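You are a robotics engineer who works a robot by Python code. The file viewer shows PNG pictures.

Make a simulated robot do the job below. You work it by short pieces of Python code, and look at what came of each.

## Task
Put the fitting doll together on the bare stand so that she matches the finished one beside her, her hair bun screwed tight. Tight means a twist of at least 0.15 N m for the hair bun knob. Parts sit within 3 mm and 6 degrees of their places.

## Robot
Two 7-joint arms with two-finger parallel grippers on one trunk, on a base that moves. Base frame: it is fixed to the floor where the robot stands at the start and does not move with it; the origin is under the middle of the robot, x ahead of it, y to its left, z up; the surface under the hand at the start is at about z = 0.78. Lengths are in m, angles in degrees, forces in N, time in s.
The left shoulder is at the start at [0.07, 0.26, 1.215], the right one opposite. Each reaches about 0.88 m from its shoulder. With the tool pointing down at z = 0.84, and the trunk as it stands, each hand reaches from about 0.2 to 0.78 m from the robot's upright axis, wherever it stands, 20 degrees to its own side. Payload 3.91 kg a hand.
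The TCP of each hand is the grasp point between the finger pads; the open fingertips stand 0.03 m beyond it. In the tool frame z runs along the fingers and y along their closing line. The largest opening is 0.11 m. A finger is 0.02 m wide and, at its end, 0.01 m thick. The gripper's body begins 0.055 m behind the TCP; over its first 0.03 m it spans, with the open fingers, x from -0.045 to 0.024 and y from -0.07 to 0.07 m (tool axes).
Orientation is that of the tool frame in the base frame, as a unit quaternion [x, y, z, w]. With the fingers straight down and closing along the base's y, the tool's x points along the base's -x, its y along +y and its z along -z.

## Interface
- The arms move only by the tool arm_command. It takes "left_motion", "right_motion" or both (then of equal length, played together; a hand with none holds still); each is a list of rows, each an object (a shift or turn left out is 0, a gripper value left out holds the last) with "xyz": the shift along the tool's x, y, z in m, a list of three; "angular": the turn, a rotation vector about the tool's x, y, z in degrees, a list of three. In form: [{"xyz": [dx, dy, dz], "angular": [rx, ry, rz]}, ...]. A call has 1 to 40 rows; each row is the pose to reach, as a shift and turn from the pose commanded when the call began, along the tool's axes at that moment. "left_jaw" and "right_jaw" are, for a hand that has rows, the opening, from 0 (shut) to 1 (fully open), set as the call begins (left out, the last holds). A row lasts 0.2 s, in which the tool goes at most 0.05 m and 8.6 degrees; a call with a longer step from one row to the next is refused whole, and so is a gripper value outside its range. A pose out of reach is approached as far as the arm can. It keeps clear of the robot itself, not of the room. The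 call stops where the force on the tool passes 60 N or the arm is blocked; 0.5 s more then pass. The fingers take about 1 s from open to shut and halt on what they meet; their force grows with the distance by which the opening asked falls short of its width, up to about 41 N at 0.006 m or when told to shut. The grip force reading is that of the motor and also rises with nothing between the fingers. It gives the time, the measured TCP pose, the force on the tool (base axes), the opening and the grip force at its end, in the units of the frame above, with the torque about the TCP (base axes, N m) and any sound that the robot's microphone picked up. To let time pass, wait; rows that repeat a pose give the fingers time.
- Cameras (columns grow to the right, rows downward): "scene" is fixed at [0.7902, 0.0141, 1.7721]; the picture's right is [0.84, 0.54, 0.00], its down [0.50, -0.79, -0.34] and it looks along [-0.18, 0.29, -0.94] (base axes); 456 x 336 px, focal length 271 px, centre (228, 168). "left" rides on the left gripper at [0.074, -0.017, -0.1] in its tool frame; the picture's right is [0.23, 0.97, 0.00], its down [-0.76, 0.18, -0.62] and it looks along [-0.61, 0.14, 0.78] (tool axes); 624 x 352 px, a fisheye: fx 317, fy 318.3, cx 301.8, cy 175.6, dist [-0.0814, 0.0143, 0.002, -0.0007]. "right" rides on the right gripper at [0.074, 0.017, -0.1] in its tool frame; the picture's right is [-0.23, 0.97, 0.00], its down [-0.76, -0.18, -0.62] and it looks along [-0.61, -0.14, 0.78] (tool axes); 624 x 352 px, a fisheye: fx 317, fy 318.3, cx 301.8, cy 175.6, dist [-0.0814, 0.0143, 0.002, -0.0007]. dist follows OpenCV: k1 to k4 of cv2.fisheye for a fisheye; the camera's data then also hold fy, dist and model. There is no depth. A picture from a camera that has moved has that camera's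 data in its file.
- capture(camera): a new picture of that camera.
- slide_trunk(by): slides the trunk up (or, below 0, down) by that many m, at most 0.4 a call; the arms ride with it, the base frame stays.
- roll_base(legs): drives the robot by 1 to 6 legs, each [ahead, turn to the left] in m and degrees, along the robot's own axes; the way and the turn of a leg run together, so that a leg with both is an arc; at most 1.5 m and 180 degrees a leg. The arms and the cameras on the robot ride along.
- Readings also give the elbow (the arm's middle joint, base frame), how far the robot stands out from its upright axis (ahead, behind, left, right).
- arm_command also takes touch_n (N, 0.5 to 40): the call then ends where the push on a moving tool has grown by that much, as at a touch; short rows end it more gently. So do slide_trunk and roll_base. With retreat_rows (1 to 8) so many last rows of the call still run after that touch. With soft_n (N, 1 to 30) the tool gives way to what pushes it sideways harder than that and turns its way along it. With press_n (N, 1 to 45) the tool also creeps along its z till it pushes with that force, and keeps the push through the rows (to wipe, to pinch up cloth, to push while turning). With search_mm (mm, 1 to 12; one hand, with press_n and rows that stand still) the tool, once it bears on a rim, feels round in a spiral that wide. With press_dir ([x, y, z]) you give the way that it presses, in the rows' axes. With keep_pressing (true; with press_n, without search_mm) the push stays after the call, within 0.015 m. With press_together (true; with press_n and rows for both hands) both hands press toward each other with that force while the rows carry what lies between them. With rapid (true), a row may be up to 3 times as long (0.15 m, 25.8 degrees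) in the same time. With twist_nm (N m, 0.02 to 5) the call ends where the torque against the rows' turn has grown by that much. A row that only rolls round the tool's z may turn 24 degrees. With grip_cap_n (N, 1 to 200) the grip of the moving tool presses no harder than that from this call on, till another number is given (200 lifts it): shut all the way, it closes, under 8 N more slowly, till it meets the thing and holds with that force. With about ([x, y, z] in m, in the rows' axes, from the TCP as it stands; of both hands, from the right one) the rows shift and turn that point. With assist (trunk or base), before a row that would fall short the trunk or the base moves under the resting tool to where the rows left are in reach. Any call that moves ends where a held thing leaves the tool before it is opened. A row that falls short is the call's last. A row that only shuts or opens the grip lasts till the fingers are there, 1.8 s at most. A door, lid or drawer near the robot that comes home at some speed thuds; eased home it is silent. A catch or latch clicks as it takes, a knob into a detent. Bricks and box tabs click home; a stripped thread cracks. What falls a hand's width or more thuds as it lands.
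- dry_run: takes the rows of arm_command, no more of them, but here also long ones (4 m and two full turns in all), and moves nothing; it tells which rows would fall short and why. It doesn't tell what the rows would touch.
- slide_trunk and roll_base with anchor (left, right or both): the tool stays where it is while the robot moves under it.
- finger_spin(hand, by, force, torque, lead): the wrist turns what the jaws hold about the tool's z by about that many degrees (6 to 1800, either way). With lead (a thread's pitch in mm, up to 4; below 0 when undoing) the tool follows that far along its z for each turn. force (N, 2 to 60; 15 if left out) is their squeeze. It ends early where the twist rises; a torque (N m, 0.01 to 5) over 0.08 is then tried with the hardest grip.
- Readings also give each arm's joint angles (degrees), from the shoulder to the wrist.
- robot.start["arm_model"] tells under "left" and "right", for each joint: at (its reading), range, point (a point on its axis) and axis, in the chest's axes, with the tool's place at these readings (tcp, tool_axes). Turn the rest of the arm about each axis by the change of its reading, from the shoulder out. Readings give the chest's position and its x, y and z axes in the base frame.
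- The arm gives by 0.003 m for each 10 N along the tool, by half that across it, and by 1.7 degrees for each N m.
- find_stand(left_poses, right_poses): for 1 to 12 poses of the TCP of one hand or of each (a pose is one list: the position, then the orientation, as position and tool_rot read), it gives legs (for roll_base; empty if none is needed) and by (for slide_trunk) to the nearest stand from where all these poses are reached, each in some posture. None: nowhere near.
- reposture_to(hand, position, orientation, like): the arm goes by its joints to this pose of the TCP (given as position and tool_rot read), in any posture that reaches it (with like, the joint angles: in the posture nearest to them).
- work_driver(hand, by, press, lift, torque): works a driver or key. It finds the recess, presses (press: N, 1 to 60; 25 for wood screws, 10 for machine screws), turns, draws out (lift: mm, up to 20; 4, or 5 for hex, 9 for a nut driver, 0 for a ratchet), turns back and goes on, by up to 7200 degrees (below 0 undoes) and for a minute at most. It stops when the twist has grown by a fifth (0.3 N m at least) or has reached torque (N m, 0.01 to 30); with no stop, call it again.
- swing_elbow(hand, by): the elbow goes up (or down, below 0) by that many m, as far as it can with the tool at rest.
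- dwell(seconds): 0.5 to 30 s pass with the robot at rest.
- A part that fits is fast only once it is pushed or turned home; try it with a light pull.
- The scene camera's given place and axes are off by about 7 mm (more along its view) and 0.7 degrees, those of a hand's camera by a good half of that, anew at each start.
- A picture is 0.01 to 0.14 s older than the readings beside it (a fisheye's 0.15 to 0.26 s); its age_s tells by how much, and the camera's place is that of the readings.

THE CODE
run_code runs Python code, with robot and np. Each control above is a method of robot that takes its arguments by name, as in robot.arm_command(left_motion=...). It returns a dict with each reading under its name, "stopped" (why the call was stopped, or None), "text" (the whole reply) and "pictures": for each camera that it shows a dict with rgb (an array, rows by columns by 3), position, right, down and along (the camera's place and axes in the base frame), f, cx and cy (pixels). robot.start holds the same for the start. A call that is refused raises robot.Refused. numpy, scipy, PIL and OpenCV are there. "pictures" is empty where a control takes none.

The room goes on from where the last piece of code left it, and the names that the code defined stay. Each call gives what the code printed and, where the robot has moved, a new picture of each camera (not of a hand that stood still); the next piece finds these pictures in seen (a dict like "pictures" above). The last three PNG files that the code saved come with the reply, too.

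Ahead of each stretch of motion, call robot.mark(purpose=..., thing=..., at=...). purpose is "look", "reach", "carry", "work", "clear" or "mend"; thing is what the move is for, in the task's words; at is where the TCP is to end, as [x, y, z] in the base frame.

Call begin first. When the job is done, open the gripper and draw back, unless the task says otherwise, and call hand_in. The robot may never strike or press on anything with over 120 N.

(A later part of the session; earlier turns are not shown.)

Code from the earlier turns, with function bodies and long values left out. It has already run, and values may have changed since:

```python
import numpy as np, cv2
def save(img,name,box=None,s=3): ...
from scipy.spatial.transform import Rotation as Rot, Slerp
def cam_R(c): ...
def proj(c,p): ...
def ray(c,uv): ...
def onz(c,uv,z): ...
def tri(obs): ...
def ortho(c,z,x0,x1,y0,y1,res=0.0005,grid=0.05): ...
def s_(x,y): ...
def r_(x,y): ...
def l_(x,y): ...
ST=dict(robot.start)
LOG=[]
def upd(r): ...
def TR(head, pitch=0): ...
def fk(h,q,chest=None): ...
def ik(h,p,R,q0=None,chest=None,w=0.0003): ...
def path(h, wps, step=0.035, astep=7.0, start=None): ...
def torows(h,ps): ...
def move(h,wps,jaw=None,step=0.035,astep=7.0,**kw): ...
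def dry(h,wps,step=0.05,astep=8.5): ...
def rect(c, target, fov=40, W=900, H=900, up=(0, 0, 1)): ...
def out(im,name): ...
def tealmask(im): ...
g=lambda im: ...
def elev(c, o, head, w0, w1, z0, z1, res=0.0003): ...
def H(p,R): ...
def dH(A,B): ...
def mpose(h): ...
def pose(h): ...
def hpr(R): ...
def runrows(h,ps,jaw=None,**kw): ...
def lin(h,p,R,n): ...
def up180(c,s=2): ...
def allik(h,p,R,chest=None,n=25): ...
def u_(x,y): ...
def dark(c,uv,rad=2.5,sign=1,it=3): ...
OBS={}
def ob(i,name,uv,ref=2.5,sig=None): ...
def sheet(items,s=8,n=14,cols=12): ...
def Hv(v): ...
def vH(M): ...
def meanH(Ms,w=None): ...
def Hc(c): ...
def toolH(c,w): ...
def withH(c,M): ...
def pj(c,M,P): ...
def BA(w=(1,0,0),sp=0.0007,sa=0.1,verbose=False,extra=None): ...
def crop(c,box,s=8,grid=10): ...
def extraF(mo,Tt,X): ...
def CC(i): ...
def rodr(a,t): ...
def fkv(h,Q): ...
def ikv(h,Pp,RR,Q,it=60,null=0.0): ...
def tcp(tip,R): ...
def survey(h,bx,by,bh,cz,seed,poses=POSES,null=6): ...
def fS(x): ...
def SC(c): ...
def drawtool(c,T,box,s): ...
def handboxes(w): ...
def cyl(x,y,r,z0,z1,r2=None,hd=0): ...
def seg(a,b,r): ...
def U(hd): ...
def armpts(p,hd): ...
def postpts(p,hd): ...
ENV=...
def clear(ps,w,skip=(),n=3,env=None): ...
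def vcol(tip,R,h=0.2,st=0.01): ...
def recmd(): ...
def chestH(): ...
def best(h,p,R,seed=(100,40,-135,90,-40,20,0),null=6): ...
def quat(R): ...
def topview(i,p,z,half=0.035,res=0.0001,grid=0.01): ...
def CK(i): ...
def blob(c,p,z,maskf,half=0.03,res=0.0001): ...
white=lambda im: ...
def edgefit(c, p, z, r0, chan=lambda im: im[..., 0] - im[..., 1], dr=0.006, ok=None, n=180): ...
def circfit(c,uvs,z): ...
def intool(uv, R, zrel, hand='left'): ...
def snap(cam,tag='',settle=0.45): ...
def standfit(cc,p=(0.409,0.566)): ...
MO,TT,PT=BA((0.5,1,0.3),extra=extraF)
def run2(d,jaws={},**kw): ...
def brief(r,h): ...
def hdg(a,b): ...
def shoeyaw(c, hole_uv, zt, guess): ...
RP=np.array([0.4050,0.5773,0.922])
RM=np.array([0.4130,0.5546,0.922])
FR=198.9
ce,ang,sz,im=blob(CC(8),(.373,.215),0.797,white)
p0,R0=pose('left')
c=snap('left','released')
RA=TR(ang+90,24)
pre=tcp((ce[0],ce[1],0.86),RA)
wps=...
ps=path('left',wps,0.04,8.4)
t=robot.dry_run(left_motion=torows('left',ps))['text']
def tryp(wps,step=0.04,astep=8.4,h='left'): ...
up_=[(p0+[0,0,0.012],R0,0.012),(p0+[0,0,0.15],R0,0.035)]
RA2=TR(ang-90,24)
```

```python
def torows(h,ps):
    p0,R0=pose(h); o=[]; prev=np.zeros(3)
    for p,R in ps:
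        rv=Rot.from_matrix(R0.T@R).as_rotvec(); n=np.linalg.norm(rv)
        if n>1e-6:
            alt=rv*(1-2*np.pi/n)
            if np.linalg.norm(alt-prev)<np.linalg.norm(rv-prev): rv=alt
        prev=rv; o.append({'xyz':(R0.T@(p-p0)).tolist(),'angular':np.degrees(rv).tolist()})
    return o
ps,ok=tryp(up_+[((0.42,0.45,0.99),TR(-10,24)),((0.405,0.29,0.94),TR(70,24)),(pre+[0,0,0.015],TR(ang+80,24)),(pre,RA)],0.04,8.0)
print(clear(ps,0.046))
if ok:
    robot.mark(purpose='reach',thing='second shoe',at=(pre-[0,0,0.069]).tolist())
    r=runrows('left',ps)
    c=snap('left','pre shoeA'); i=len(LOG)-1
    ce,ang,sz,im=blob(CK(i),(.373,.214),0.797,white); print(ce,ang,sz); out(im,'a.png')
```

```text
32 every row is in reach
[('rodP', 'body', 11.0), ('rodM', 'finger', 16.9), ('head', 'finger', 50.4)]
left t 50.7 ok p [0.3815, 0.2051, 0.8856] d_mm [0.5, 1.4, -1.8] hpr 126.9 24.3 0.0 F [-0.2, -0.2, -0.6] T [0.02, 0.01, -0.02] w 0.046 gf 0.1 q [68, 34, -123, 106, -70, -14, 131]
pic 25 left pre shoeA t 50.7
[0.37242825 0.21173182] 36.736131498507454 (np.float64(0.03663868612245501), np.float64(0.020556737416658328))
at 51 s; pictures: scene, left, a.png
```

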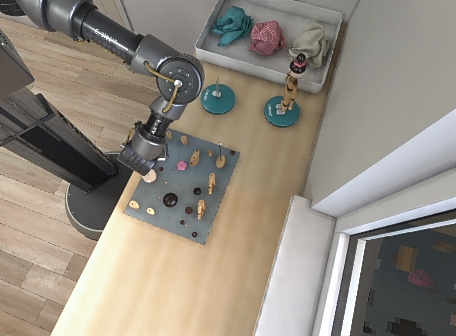

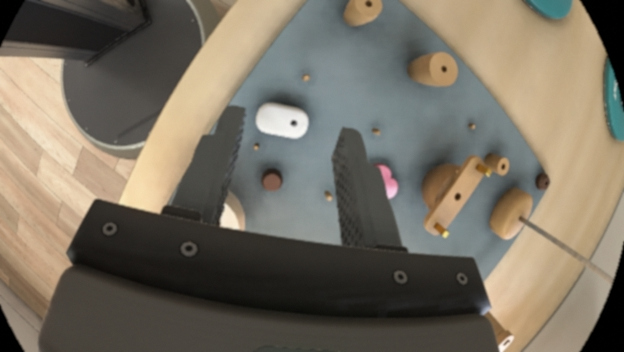

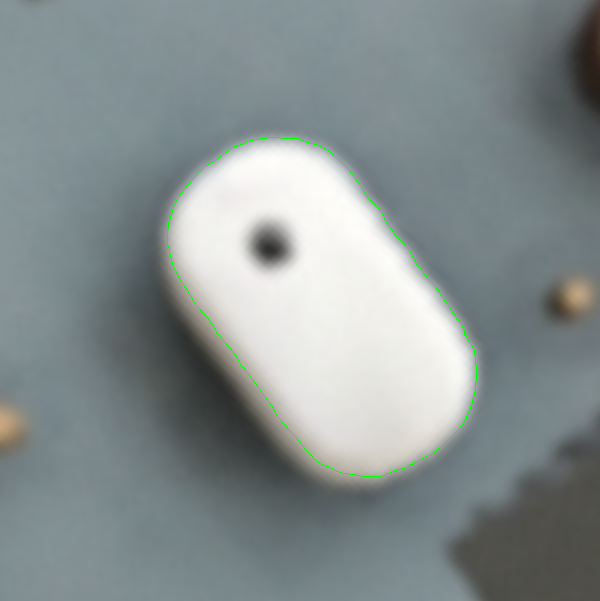

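```python
def auto(i,names,rad=None,maxd=6):
    for n in names:
        c=CC(i); uv=proj(c,PT[n])[0]; dist=np.linalg.norm(PT[n]-c['position']); rr=rad or max(2,0.0022*317/dist*1.1)
        if not(3<uv[0]<620 and 3<uv[1]<348): continue
        u2=dark(LOG[i],uv,rr+1.5); u2=dark(LOG[i],u2,rr)
        print(n,np.round(np.array(u2)-uv,1),end='; ')
        if np.linalg.norm(np.array(u2)-uv)<maxd: OBS[(i,n)]=(np.array(u2),0.35)
    print()
auto(25,['shoeA','thighL','shinL','chest','neck'])
Rg=TR(126.7,24); tip=np.array([0.3722,0.2122,0.792])+0.002*U(126.7); pg=tcp(tip,Rg)
r=move('left',[(pg+[0,0,0.015],Rg)],step=0.02)
r=move('left',[(pg,Rg)],step=0.005,touch_n=4)
c=snap('left','at shoeA'); auto(len(LOG)-1,['shoeA','thighL','chest','neck'])
r=runrows('left',[pose('left')]*2,jaw=0,grip_cap_n=30)
c=snap('left','grip shoeA')
out(np.hstack([crop(LOG[-2],(220,60,380,200),5),crop(LOG[-1],(220,60,380,200),5)]),'a.png')
```

```text
shoeA [-0.7 -1.1]; thighL [-1.3 -2.3]; shinL [-2.1 -1.5]; chest [ 0.1 -2.8]; neck [ 0.2 -3.1]; 
left t 51.7 ok p [0.379, 0.2028, 0.8337] d_mm [0.7, -1.2, -0.7] hpr 126.7 24.3 -0.0 F [0.1, 0.7, -1.0] T [0.01, -0.02, -0.01] w 0.046 gf 0.1 q [62, 30, -125, 95, -64, -15, 125]
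left t 53.2 STOP p [0.3795, 0.204, 0.8205] d_mm [1.2, -0.0, -0.0] hpr 126.6 24.2 -0.0 F [-0.5, -1.0, 0.8] T [-0.02, 0.0, -0.01] w 0.046 gf 0.0 q [61, 30, -125, 92, -63, -15, 123]
   > stopped in row 3 (left hand): the force on the tool changed by as much as was asked; the commanded pose now lies on the row's line, as far along as the tool got
pic 26 left at shoeA t 53.2
shoeA [-0.7 -0.6]; thighL [1.9 0.9]; chest [1.3 1.3]; neck [1.6 1.3]; 
left t 54.4 ok p [0.3798, 0.2037, 0.8205] d_mm [1.5, -0.3, -0.0] hpr 126.6 24.2 -0.0 F [0.6, 0.4, 0.8] T [0.03, 0.01, -0.01] w 0.0347 gf 27.0 q [61, 30, -125, 92, -63, -15, 123]
pic 27 left grip shoeA t 54.4
at 54 s; pictures: scene, left, a.png
```

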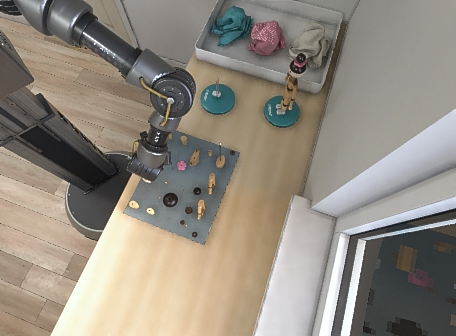

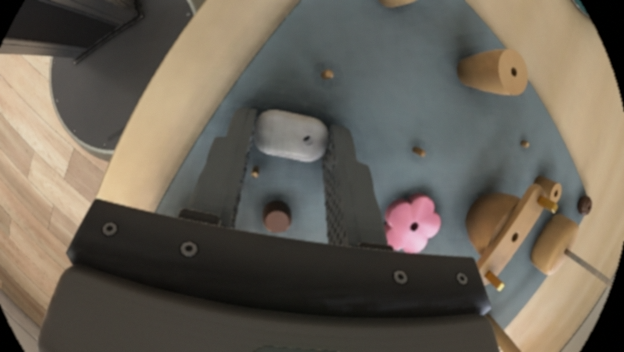

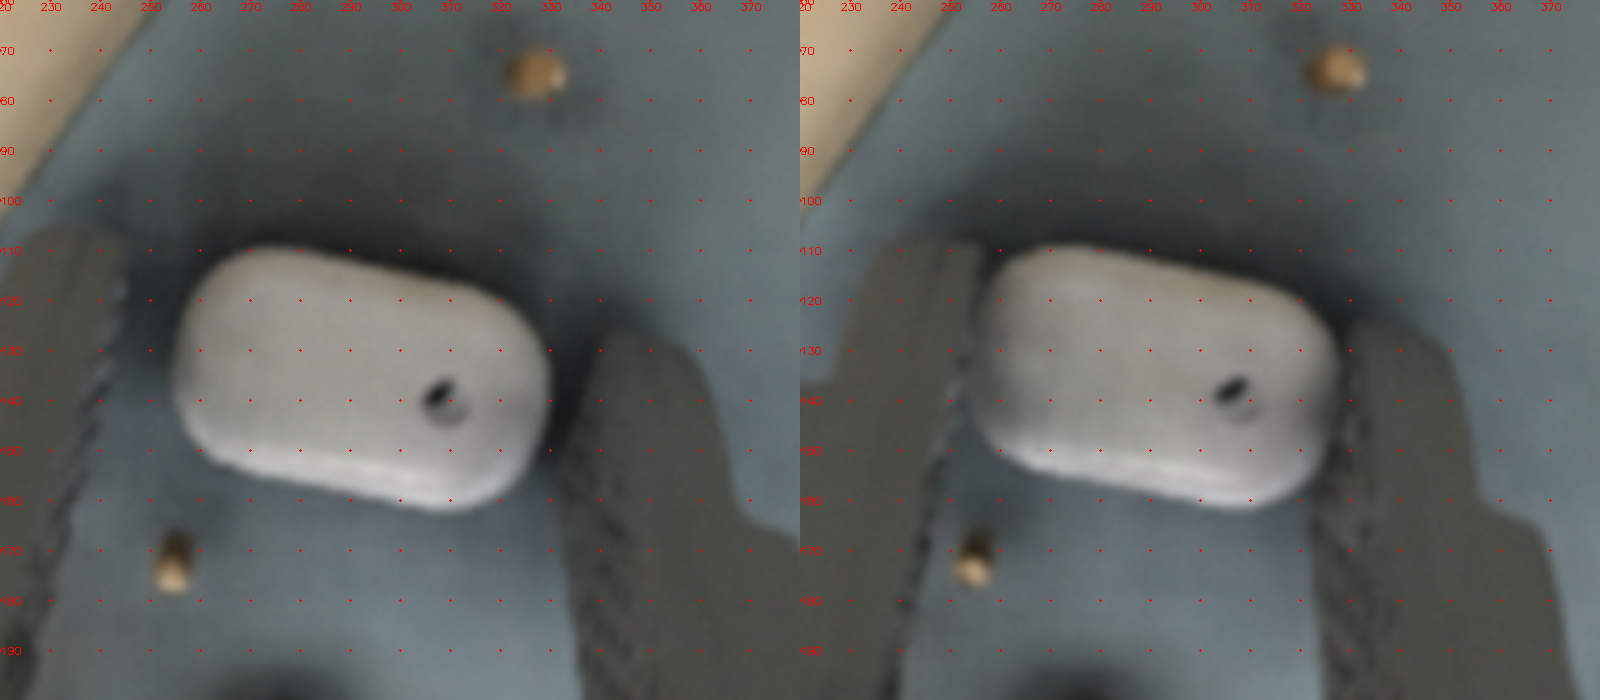

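```python
ENV.pop('shoeA',None); OBS.pop((26,'shoeA'),None); ob(26,'shoeA',(309.2,140.6),0,0.5)
ENV['leg']=np.vstack([cyl(*(RP+0.008*U(FR))[:2],.018,.792,.807,.011,FR)])
Rp=TR(FR-90,24); hT=intool((307.7,140.0),Rp,-0.021); print(hT)
pt=RM+[0,0,0.015+0.008]-Rp@hT
p0,R0=pose('left')
ps,ok=tryp([(p0+[0,0,0.015],R0,0.015),(p0+[0,0,0.07],R0,0.03),(np.array([0.395,0.36,0.965]),TR(116,24)),(pt+[0,-0.03,0.012],Rp),(pt,Rp,0.012)],0.04,8)
print(clear(ps[1:],0.035))
if ok:
    robot.mark(purpose='carry',thing='second shoe',at=(pt-[0,0,0.138]).tolist())
    r=runrows('left',ps)
    c=snap('left','over rod M'); i=len(LOG)-1; out(crop(c,(240,60,370,180),9),'a.png')
    print(proj(CK(i),[RP,RM]),standfit(CK(i)))
```

```text
[0.00193243 0.00833974 0.02384774]
15 every row is in reach
[('rodM', 'finger', 15.4), ('rodP', 'finger', 24.6), ('pegs', 'finger', 34.3)]
left t 58.0 ok p [0.4061, 0.5405, 0.9642] d_mm [-2.7, -0.6, -1.8] hpr 109.1 23.9 0.1 F [0.0, -0.6, -0.4] T [0.03, -0.03, -0.01] w 0.0347 gf 27.5 q [81, 85, -129, 104, -64, -24, 60]
pic 28 left over rod M t 58.0
[[311.80065962  90.22955534]
 [303.04553379 133.43709587]] (array([0.40989669, 0.56592919, 0.0746616 ]), np.float64(0.10031097720974991), 144)
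at 58 s; pictures: scene, left, a.png
```

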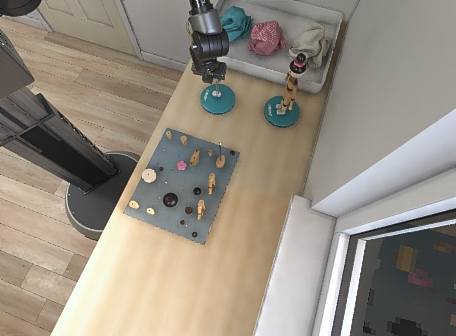

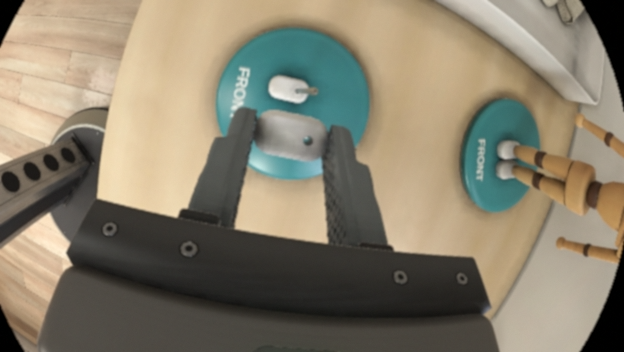

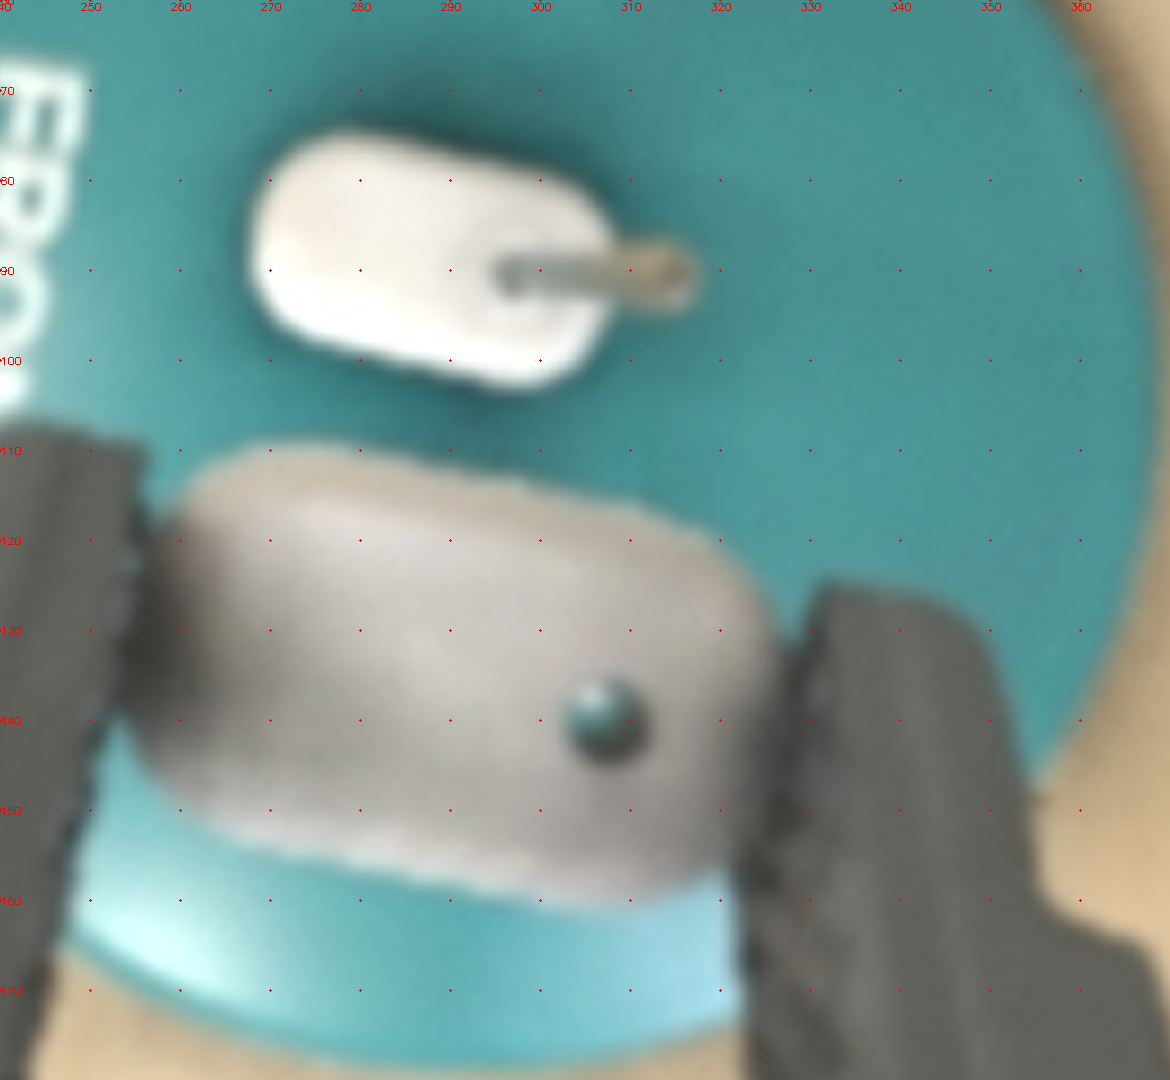

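```python
P2=onz(CK(28),(314.5,90.8),0.924); M2=P2+(RM-RP); p0,_=pose('left'); hT=intool((307.5,140.3),Rp,-0.021)
d=M2-(p0+Rp@hT); print(P2,d)
r=move('left',[(p0+[d[0],d[1],-0.001],Rp,0.001),(p0+[d[0],d[1],-0.024],Rp,0.003)],touch_n=6)
c=snap('left','on rod M'); i=len(LOG)-1; out(crop(c,(240,60,370,180),9),'a.png')
print(proj(CK(i),[RP,RM]),standfit(CK(i)))
```

```text
[0.40618473 0.57765423 0.924     ] [ 0.00119339  0.00052482 -0.021     ]
left t 60.4 ok p [0.4085, 0.5404, 0.9422] d_mm [-1.5, -1.2, 0.2] hpr 109.0 23.8 0.2 F [-0.1, -3.1, 1.3] T [-0.02, -0.02, 0.01] w 0.0347 gf 27.0 q [77, 83, -129, 101, -59, -24, 59]
pic 29 left on rod M t 60.4
[[315.40229587  89.8445418 ]
 [305.1914462  140.03312761]] (array([0.4088216 , 0.5663657 , 0.07383683]), np.float64(0.09447318875021454), 146)
at 60 s; pictures: scene, left, a.png
```

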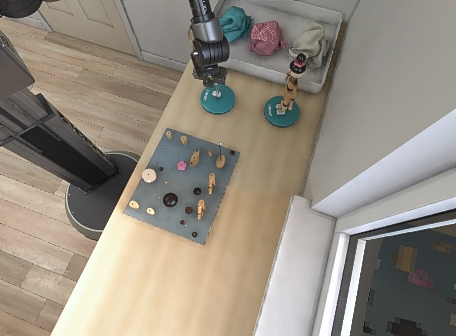

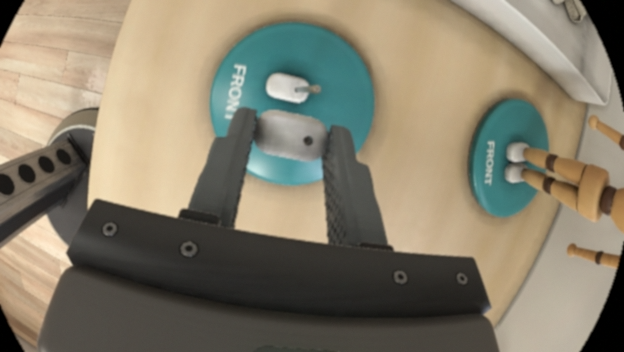

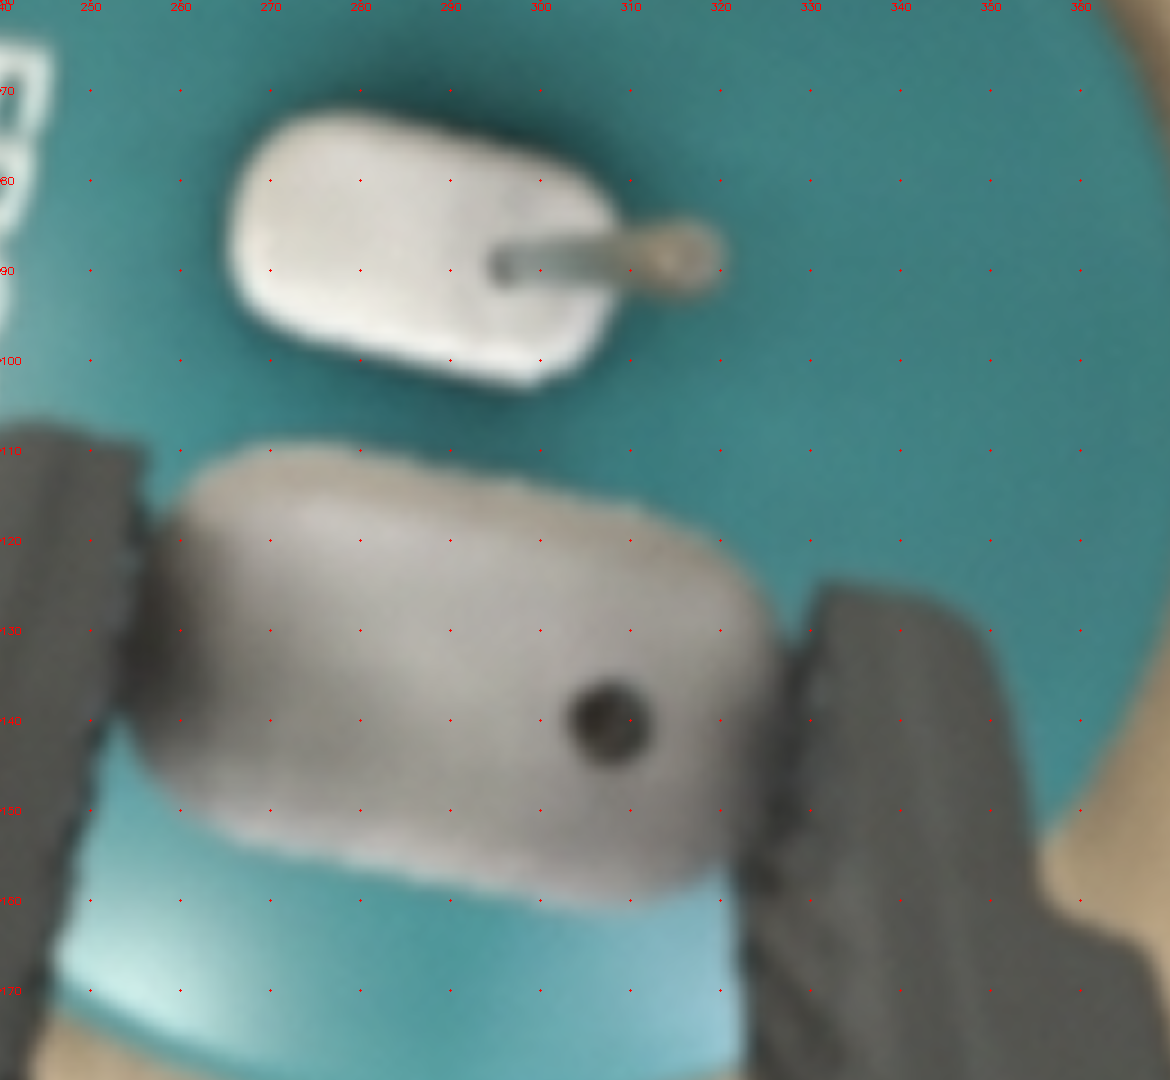

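```python
print(shoeyaw(CK(29),(307.7,140.4),0.921,199))
p0,_=pose('left'); q=p0+[-0.0004,-0.0008,0]
r=move('left',[(q+[0,0,-0.005],Rp),(np.r_[q[:2],0.824],Rp)],step=0.005,touch_n=7)
c=snap('left','shoe2 down'); i=len(LOG)-1; out(np.hstack([crop(c,(230,30,370,180),5)[:600],topview(i,(0.40,0.566),0.80,0.06,0.0002)[:600]]),'a.png')
print(standfit(CK(i)))
```

```text
[[ 1.979743e+02  1.140000e-02]
 [ 1.984466e+02 -1.120000e-02]]
left t 66.1 STOP p [0.4101, 0.5398, 0.828] d_mm [0.5, -1.0, -0.0] hpr 109.0 23.7 0.1 F [0.1, -0.3, -0.4] T [0.0, 0.04, 0.04] w 0.0347 gf 26.7 q [51, 68, -120, 82, -42, -20, 57]
   > stopped in row 25 (left hand): the force on the tool changed by as much as was asked; the commanded pose now lies on the row's line, as far along as the tool got
pic 30 left shoe2 down t 66.1
(array([0.4090972 , 0.56563022, 0.07404759]), np.float64(0.07433747514061506), 83)
at 66 s; pictures: scene, left, a.png
```

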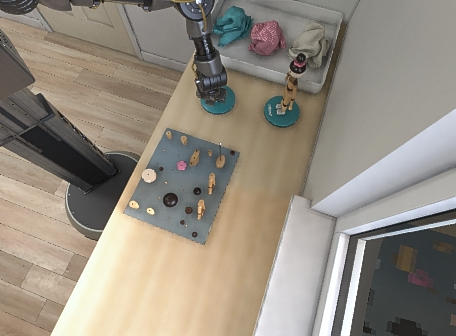

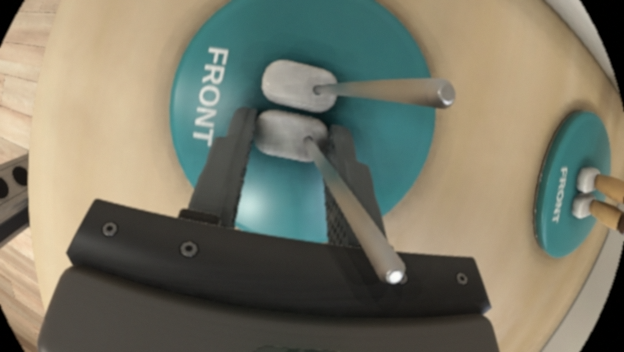

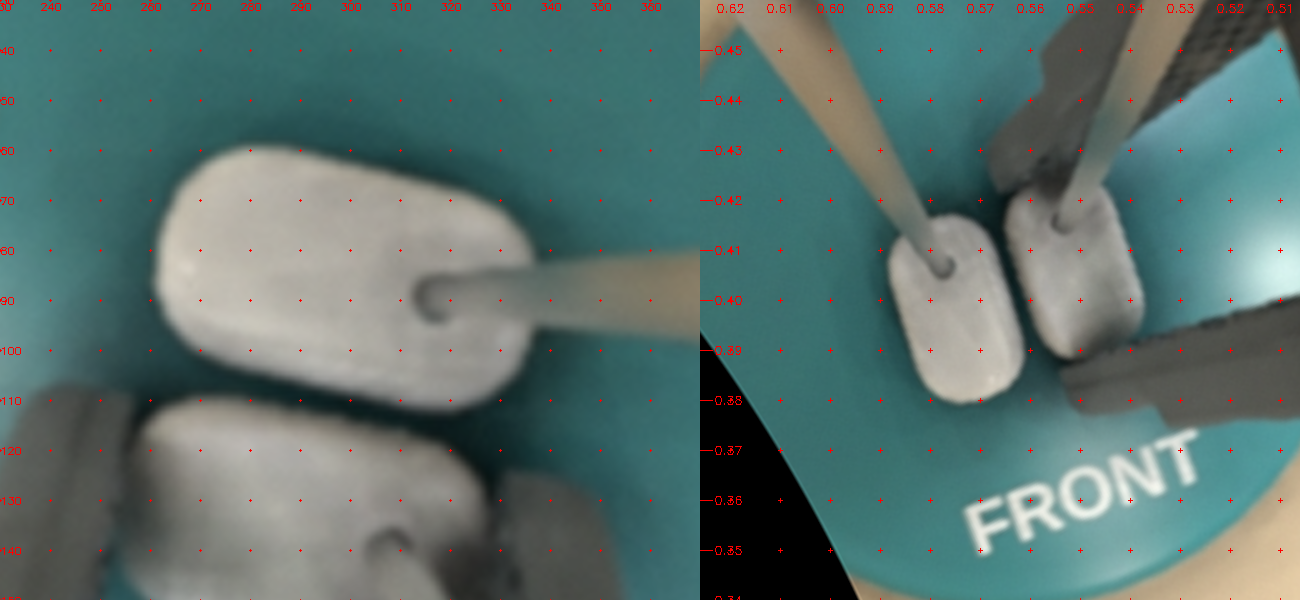

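```python
ENV['leg']=np.vstack([cyl(*(q+0.008*U(FR))[:2],.018,.792,.807,.011,FR) for q in(RP,RM)])
MO,TT,PT=BA((0.5,1,0.3),extra=extraF); print({k:PT[k].round(4).tolist() for k in('shinL','thighL','shinR','kneeL','kneeR','chest','neck','flower')})
def release(w,thing,up):
    p0,R0=pose('left'); robot.mark(purpose='clear',thing=thing,at=(p0+[0,0,up]).tolist())
    r=runrows('left',[(p0,R0)],jaw=w/0.11); return p0,R0
def go(wps,jaw=None,w=0.04,skip=(),step=0.04,astep=8.0,minc=3,**kw):
    ps,ok=tryp(wps,step,astep); cl=clear(ps[1:] if len(ps)>1 else ps,w,skip); print(cl)
    if not ok or cl[0][2]<minc: raise RuntimeError('path not ok')
    return runrows('left',ps,jaw,**kw)
p0,R0=release(0.044,'second shoe',0.15)
Rg=TR(109,12); top=PT['shinL']; pre=tcp(top+[0,0,0.025],Rg)
robot.mark(purpose='reach',thing='first shin',at=tcp(top-[0,0,0.012],Rg).tolist())
r=go([(p0+[0,0,0.012],R0,0.012),(p0+[0,0,0.14],R0,0.035),(np.array([0.39,0.46,0.975]),TR(109,20)),(pre+[0.005,0.03,0.035],Rg),(pre,Rg,0.02)],w=0.044)
c=snap('left','pre shinL'); i=len(LOG)-1; uv=proj(CK(i),top)[0]; print(uv); out(crop(c,(uv[0]-70,uv[1]-70,uv[0]+70,uv[1]+70),7),'a.png')
```

```text
w (0.5, 1, 0.3) sp 0.0007 cost 86.4 n 156 mountL [  79.5  -12.4 -102.7] [-0.24 -0.08  0.22] sd [0.2 0.5 1. ]
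{'shinL': [0.3494, 0.3052, 0.8269], 'thighL': [0.413, 0.3185, 0.8294], 'shinR': [0.474, 0.0243, 0.8262], 'kneeL': [0.5964, 0.3835, 0.8004], 'kneeR': [0.6516, 0.0408, 0.7958], 'chest': [0.4938, 0.2739, 0.8273], 'neck': [0.524, 0.3329, 0.8071], 'flower': [0.4581, 0.2315, 0.7935]}
left t 66.9 ok p [0.4085, 0.5421, 0.8281] d_mm [-1.1, 1.3, 0.1] hpr 109.1 23.9 0.1 F [0.5, -0.1, -0.6] T [-0.01, -0.05, -0.01] w 0.044 gf 0.0 q [50, 68, -120, 82, -42, -20, 58]
15 every row is in reach
[('rodM', 'finger', 12.4), ('rodP', 'finger', 18.2), ('shinL', 'finger', 25.1)]
left t 70.4 ok p [0.3517, 0.2963, 0.881] d_mm [0.2, -3.0, -0.3] hpr 108.7 12.1 0.2 F [-0.2, 0.4, -0.2] T [0.0, -0.03, -0.03] w 0.044 gf 0.1 q [56, 57, -115, 119, -62, -39, 99]
pic 31 left pre shinL t 70.4
[289.45448129 118.45728661]
at 70 s; pictures: scene, left, a.png
```

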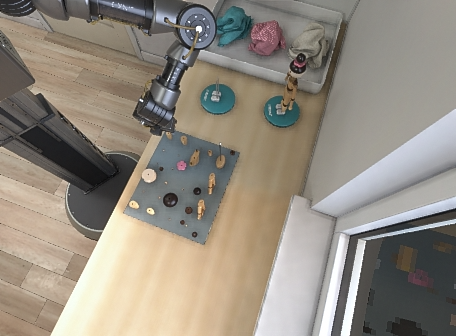

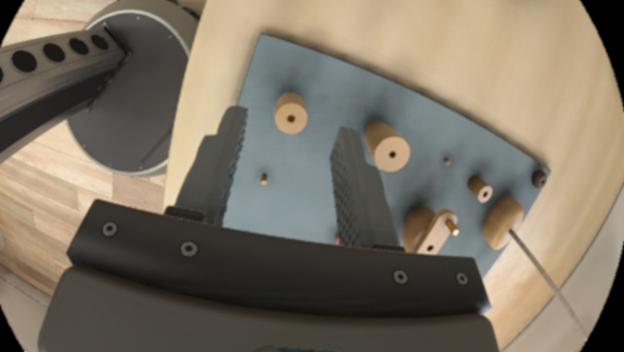

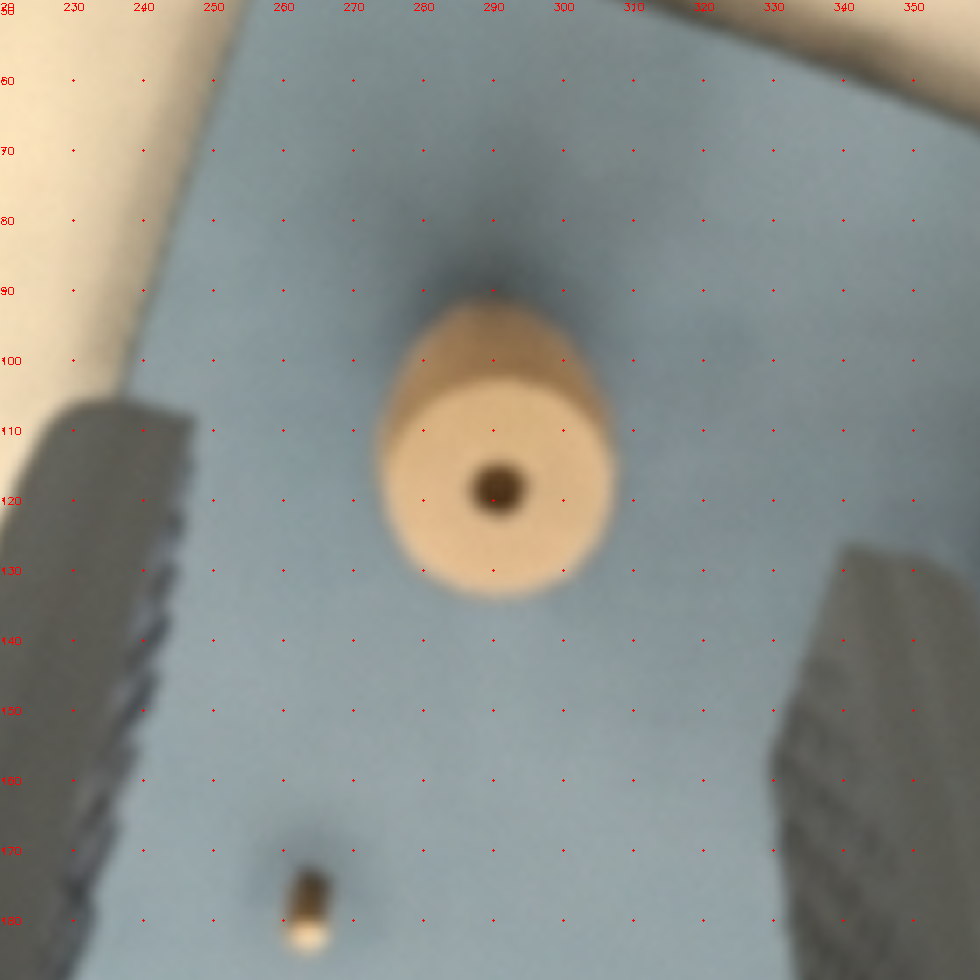

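```python
def holepx(i,P,cam=None,rr=None):
    c=cam or CK(i); uv=proj(c,P)[0]; dist=np.linalg.norm(P-c['position']); rr=rr or 0.0022*317/dist*1.15
    G=cv2.GaussianBlur(LOG[i]['rgb'].astype(np.float32).mean(2),(0,0),rr*0.45)-cv2.GaussianBlur(LOG[i]['rgb'].astype(np.float32).mean(2),(0,0),rr*1.2)
    u,v=int(round(uv[0])),int(round(uv[1])); n=int(rr*1.8)+1; w=G[v-n:v+n+1,u-n:u+n+1]; k=np.unravel_index(w.argmin(),w.shape)
    return np.array(dark(LOG[i],(u-n+k[1],v-n+k[0]),rr))
def around(i,top,depth,Rg,w,uv=None,guard=False,lead=None):
    uv=holepx(i,top) if uv is None else uv; t=onz(CK(i),uv,top[2]); print('top seen',np.round(uv,1),t.round(4))
    a=np.arcsin(Rg[2,0]); u=np.r_[Rg[:2,0],0]; u/=np.linalg.norm(u)
    lead=depth*0.6*np.tan(a) if lead is None else lead
    pg=tcp(t-[0,0,depth]+u*lead,Rg); p0,_=pose('left')
    wps=[((p0+pg)/2*[0,0,1]+pg*[1,1,0],Rg,0.012),(pg,Rg,0.008)]
    print(clear(path('left',wps)[-2:],w))
    r=move('left',wps,jaw=w/0.11,**({'touch_n':3} if guard else {}))
    c=snap('left','around'); return t
def offs(i,top,uv=None):
    uv=holepx(i,top) if uv is None else uv; p,R=pose('left'); t=onz(CK(i),uv,top[2]); o=R.T@(t-p); print('px',np.round(uv,1),'in tool mm',(o*1000).round(1)); return o
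t=around(31,top,0.013,Rg,0.032); i=len(LOG)-1
o=offs(i,t); out(crop(LOG[i],(230,90,360,210),8),'a.png')
```

```text
top seen [290.6 118.4] [0.35   0.3055 0.8269]
[('shinL', 'finger', 5.3), ('thighL', 'finger', 25.2), ('pegs', 'finger', 51.0)]
left t 71.9 ok p [0.3509, 0.3003, 0.844] d_mm [-0.6, -0.9, 0.7] hpr 108.7 12.1 0.2 F [0.9, 0.4, -0.4] T [0.0, -0.02, -0.01] w 0.0324 gf 0.0 q [52, 55, -114, 112, -55, -39, 92]
pic 32 left around t 71.9
px [287.5 147.2] in tool mm [ 0.4 -0.8 16.8]
at 72 s; pictures: scene, left, a.png
```

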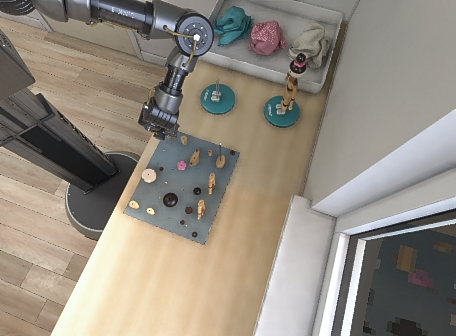

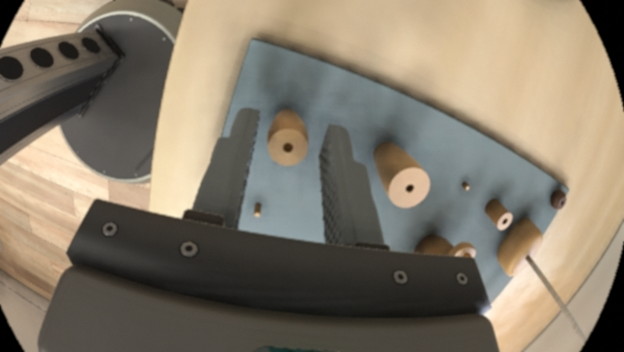

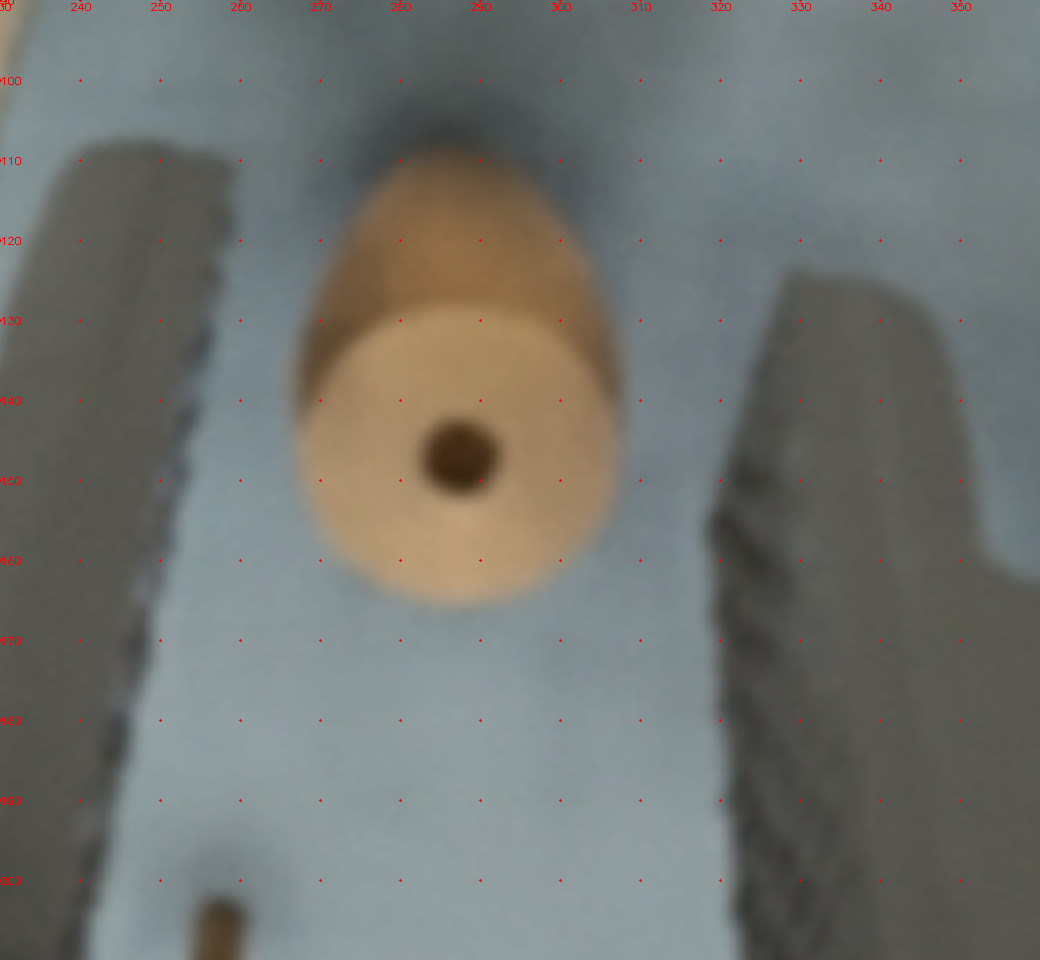

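```python
def shut(o,cap=30,k=0.9):
    p,R=pose('left'); q=p+R[:,1]*o[1]*k
    r=runrows('left',[(q,R)]*2,jaw=0,grip_cap_n=cap); c=snap('left','gripped'); return len(LOG)-1
j=shut(o); o2=offs(j,t)
out(np.hstack([crop(LOG[j-1],(245,95,335,185),8),crop(LOG[j],(245,95,335,185),8)]),'a.png')
```

```text
left t 73.3 ok p [0.3486, 0.2998, 0.8437] d_mm [-2.2, -1.2, 0.4] hpr 108.7 12.1 0.2 F [-0.2, -0.2, -0.2] T [0.02, 0.0, -0.02] w 0.0188 gf 23.8 q [51, 55, -114, 112, -56, -39, 92]
pic 33 left gripped t 73.3
px [290.3 147.5] in tool mm [ 0.5  0.4 16.8]
at 73 s; pictures: scene, left, a.png
```

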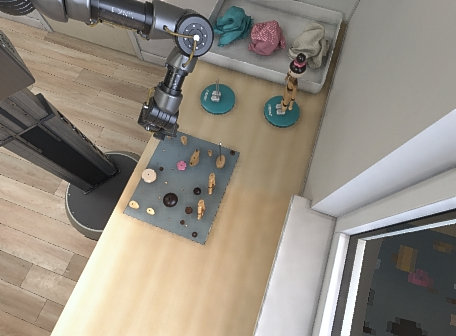

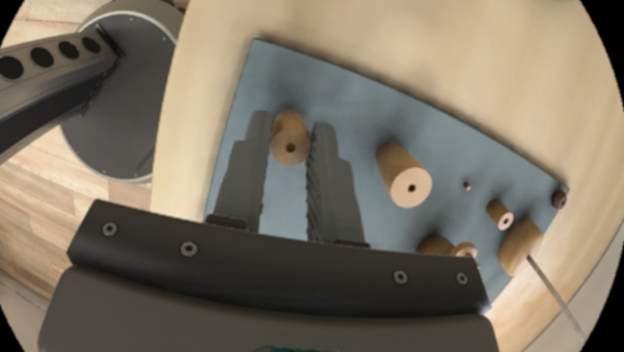

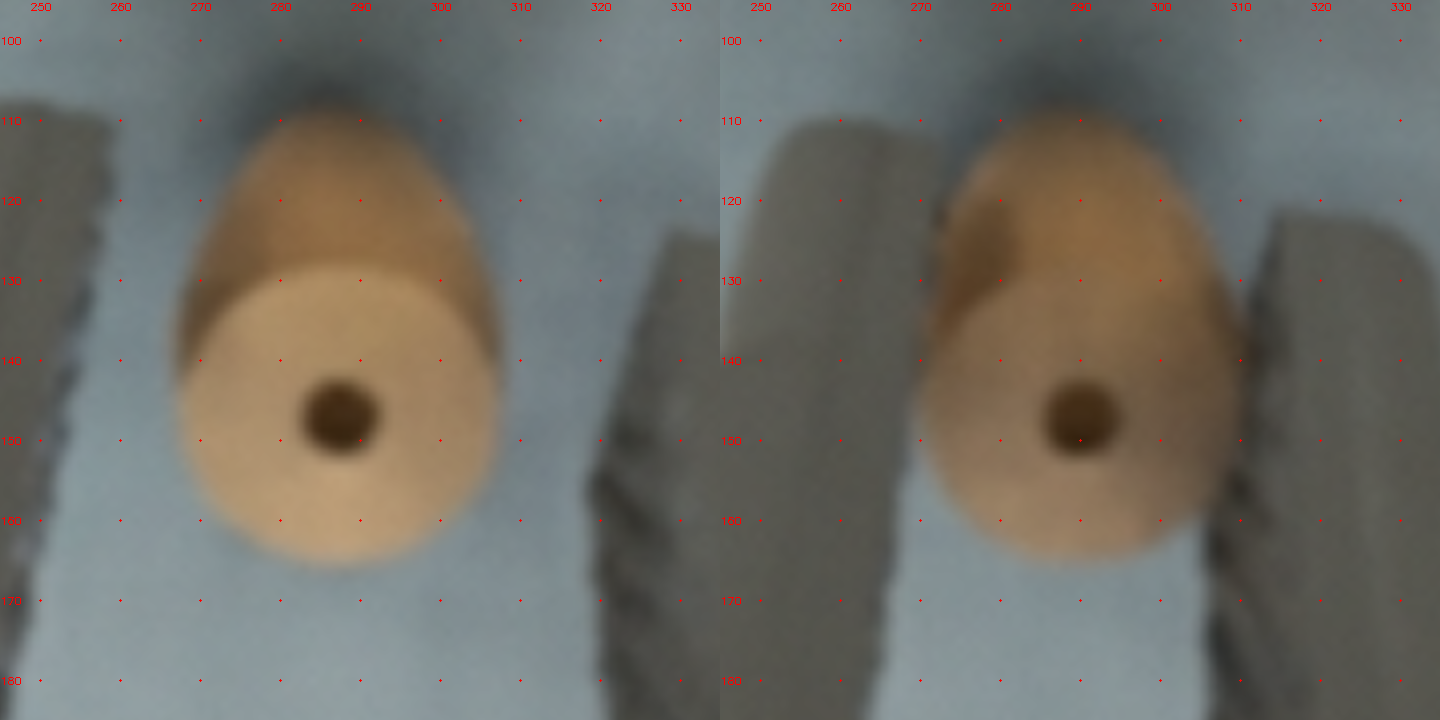

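```python
Y0=0.00035; Z=np.array([0,0,1.])
def carry(name,o,L,tipP,Rp,w,via=None,gap=0.008,zend=None,label=None,lift=0.05):
    ENV.pop(name,None); p0,R0=pose('left')
    pt=tipP+Z*(L+gap)-Rp@o
    d=pt-p0; dh=np.r_[d[:2],0]/np.linalg.norm(d[:2])
    wps=[(p0+Z*0.012,R0,0.012),(p0+Z*lift,R0,0.03)]+(via or [])+[(pt-dh*0.04+Z*0.012,Rp),(pt+Z*0.002-dh*0.006,Rp,0.02),(pt,Rp,0.01)]
    robot.mark(purpose='carry',thing=label or name,at=(np.r_[pt[:2],(zend-(Rp@o)[2]) if zend else pt[2]]).tolist())
    r=go(wps,w=w); c=snap('left','over '+name); return len(LOG)-1
def standpose(i):
    # shift (cmd frame) of the true scene against the canonical one, from the stand's rim
    c=CK(i); x,res,n=standfit(c); h=c['position'][2]-0.792; k=0.0742/x[2]
    ce=c['position']+(np.r_[x[:2],0.792]-c['position'])*k
    sh=ce-np.array([0.4090,0.5659,0.792]); print('stand shift mm',(sh*1000).round(1),'res %.2f n %d'%(res,n)); return sh
def overlay(i,items,box,s=8,cam=None):
    c=cam or CK(i); im=np.ascontiguousarray(crop(LOG[i],box,s))
    for it in items:
        P_,r_,col=it
        pts=proj(c,np.array([P_+r_*U(a) for a in range(0,360,15)]))
        for q in pts: cv2.circle(im,(int((q[0]-box[0])*s),int((q[1]-box[1])*s)),1,col,-1)
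    return im
def showover(i,o,L,rtop,rbot,sh,box=(235,70,355,210),tips=None):
    p,R=pose('left'); t=p+R@o
    its=[(t,rtop,(0,255,0)),(t,0.0021,(0,255,0)),(t-Z*L,rbot,(255,255,0)),(t-Z*L,0.0021,(255,255,0))]
    for q in (tips or (RP,RM)): its+=[(q+sh,0.001,(255,0,255)),(q+sh-Z*0.004,0.0019,(255,0,255)),(q+sh-Z*0.04,0.0019,(255,0,255))]
    out(overlay(i,its,box),'a.png')
Rp=TR(109,12); o=o2
i=carry('shinL',o,0.044,RP,Rp,0.019,via=[(np.array([0.37,0.42,0.975]),Rp)],zend=0.851,label='first shin')
sh=standpose(i); showover(i,o,0.044,0.009,0.006,sh)
```

```text
14 every row is in reach
[('thighL', 'finger', 35.7), ('rodP', 'finger', 37.2), ('rodM', 'finger', 39.3)]
left t 76.6 ok p [0.4049, 0.5745, 0.9883] d_mm [-1.0, 1.1, -2.0] hpr 108.7 12.1 0.2 F [-1.0, 0.2, -0.1] T [0.01, -0.05, 0.0] w 0.0188 gf 25.0 q [64, 98, -106, 102, -57, -14, 42]
pic 34 left over shinL t 76.6
stand shift mm [ 0.3 -1.3  0.5] res 0.11 n 132
at 77 s; pictures: scene, left, a.png
```

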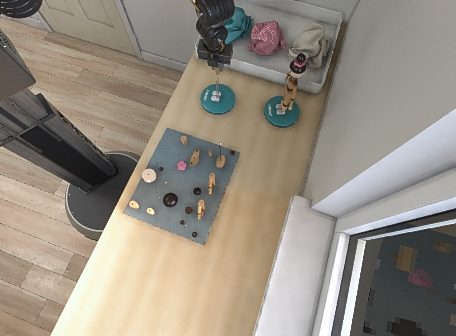

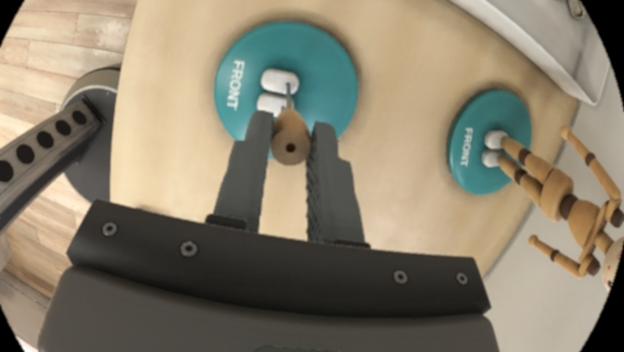

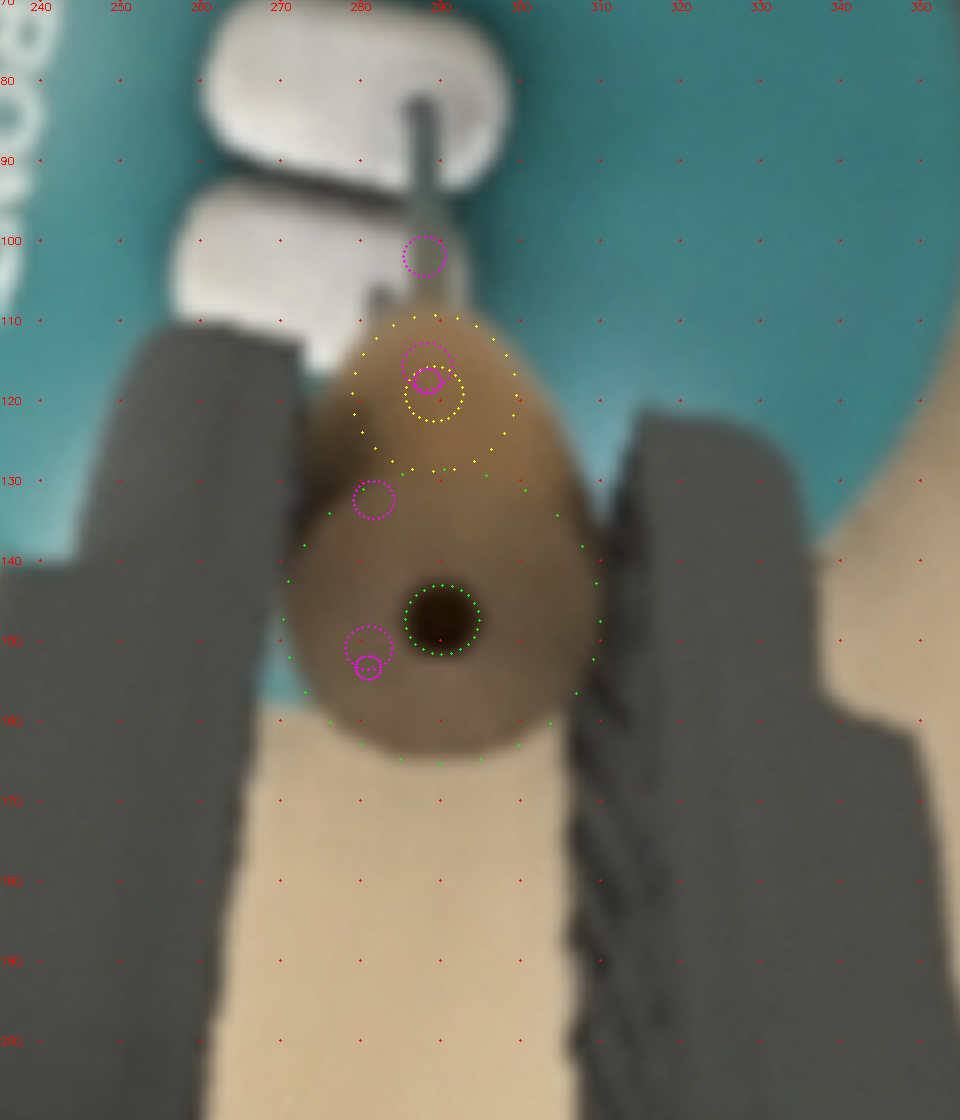

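```python
def CK(i):
    c=LOG[i]; T=toolH(c,(1,1,0.5)); T[:3,3]=c['cmd'][:3,3]; return withH(c,T@MO[c['cam']])
def Rreal(i): return toolH(LOG[i],(1,1,0.5))[:3,:3]
def thread(i,o,L,tipP,depth=0.012,touch=6,step=0.003,adj=(0,0)):
    p,R=pose('left'); b=p+Rreal(i)@o-Z*L; d=tipP-b; d[:2]+=adj; print('foot to tip mm',(d*1000).round(1))
    wps=[(p+[d[0],d[1],min(d[2]+0.004,-0.0005)],R,0.003),(p+[d[0],d[1],d[2]-depth],R,step)]
    r=move('left',wps,touch_n=touch); print('foot below tip mm %.1f'%((tipP[2]-(mpose('left')[0]+R@o-Z*L)[2])*1000)); return r
sh=standpose(i)
r=thread(i,o,0.044,RP+sh)
c=snap('left','threaded'); i=len(LOG)-1; sh=standpose(i); showover(i,o,0.044,0.009,0.0065,sh)
```

```text
stand shift mm [ 0.5 -0.6  0.4] res 0.10 n 132
foot to tip mm [ 0.5 -0.6 -7.6]
left t 78.7 ok p [0.407, 0.5733, 0.9704] d_mm [0.6, 0.5, -0.4] hpr 108.7 12.1 0.2 F [0.0, -0.3, 0.7] T [0.01, -0.02, 0.0] w 0.0188 gf 24.5 q [62, 96, -108, 100, -53, -14, 42]
foot below tip mm 12.4
pic 35 left threaded t 78.7
stand shift mm [ 0.1 -1.  -0.8] res 0.11 n 134
at 79 s; pictures: scene, left, a.png
```

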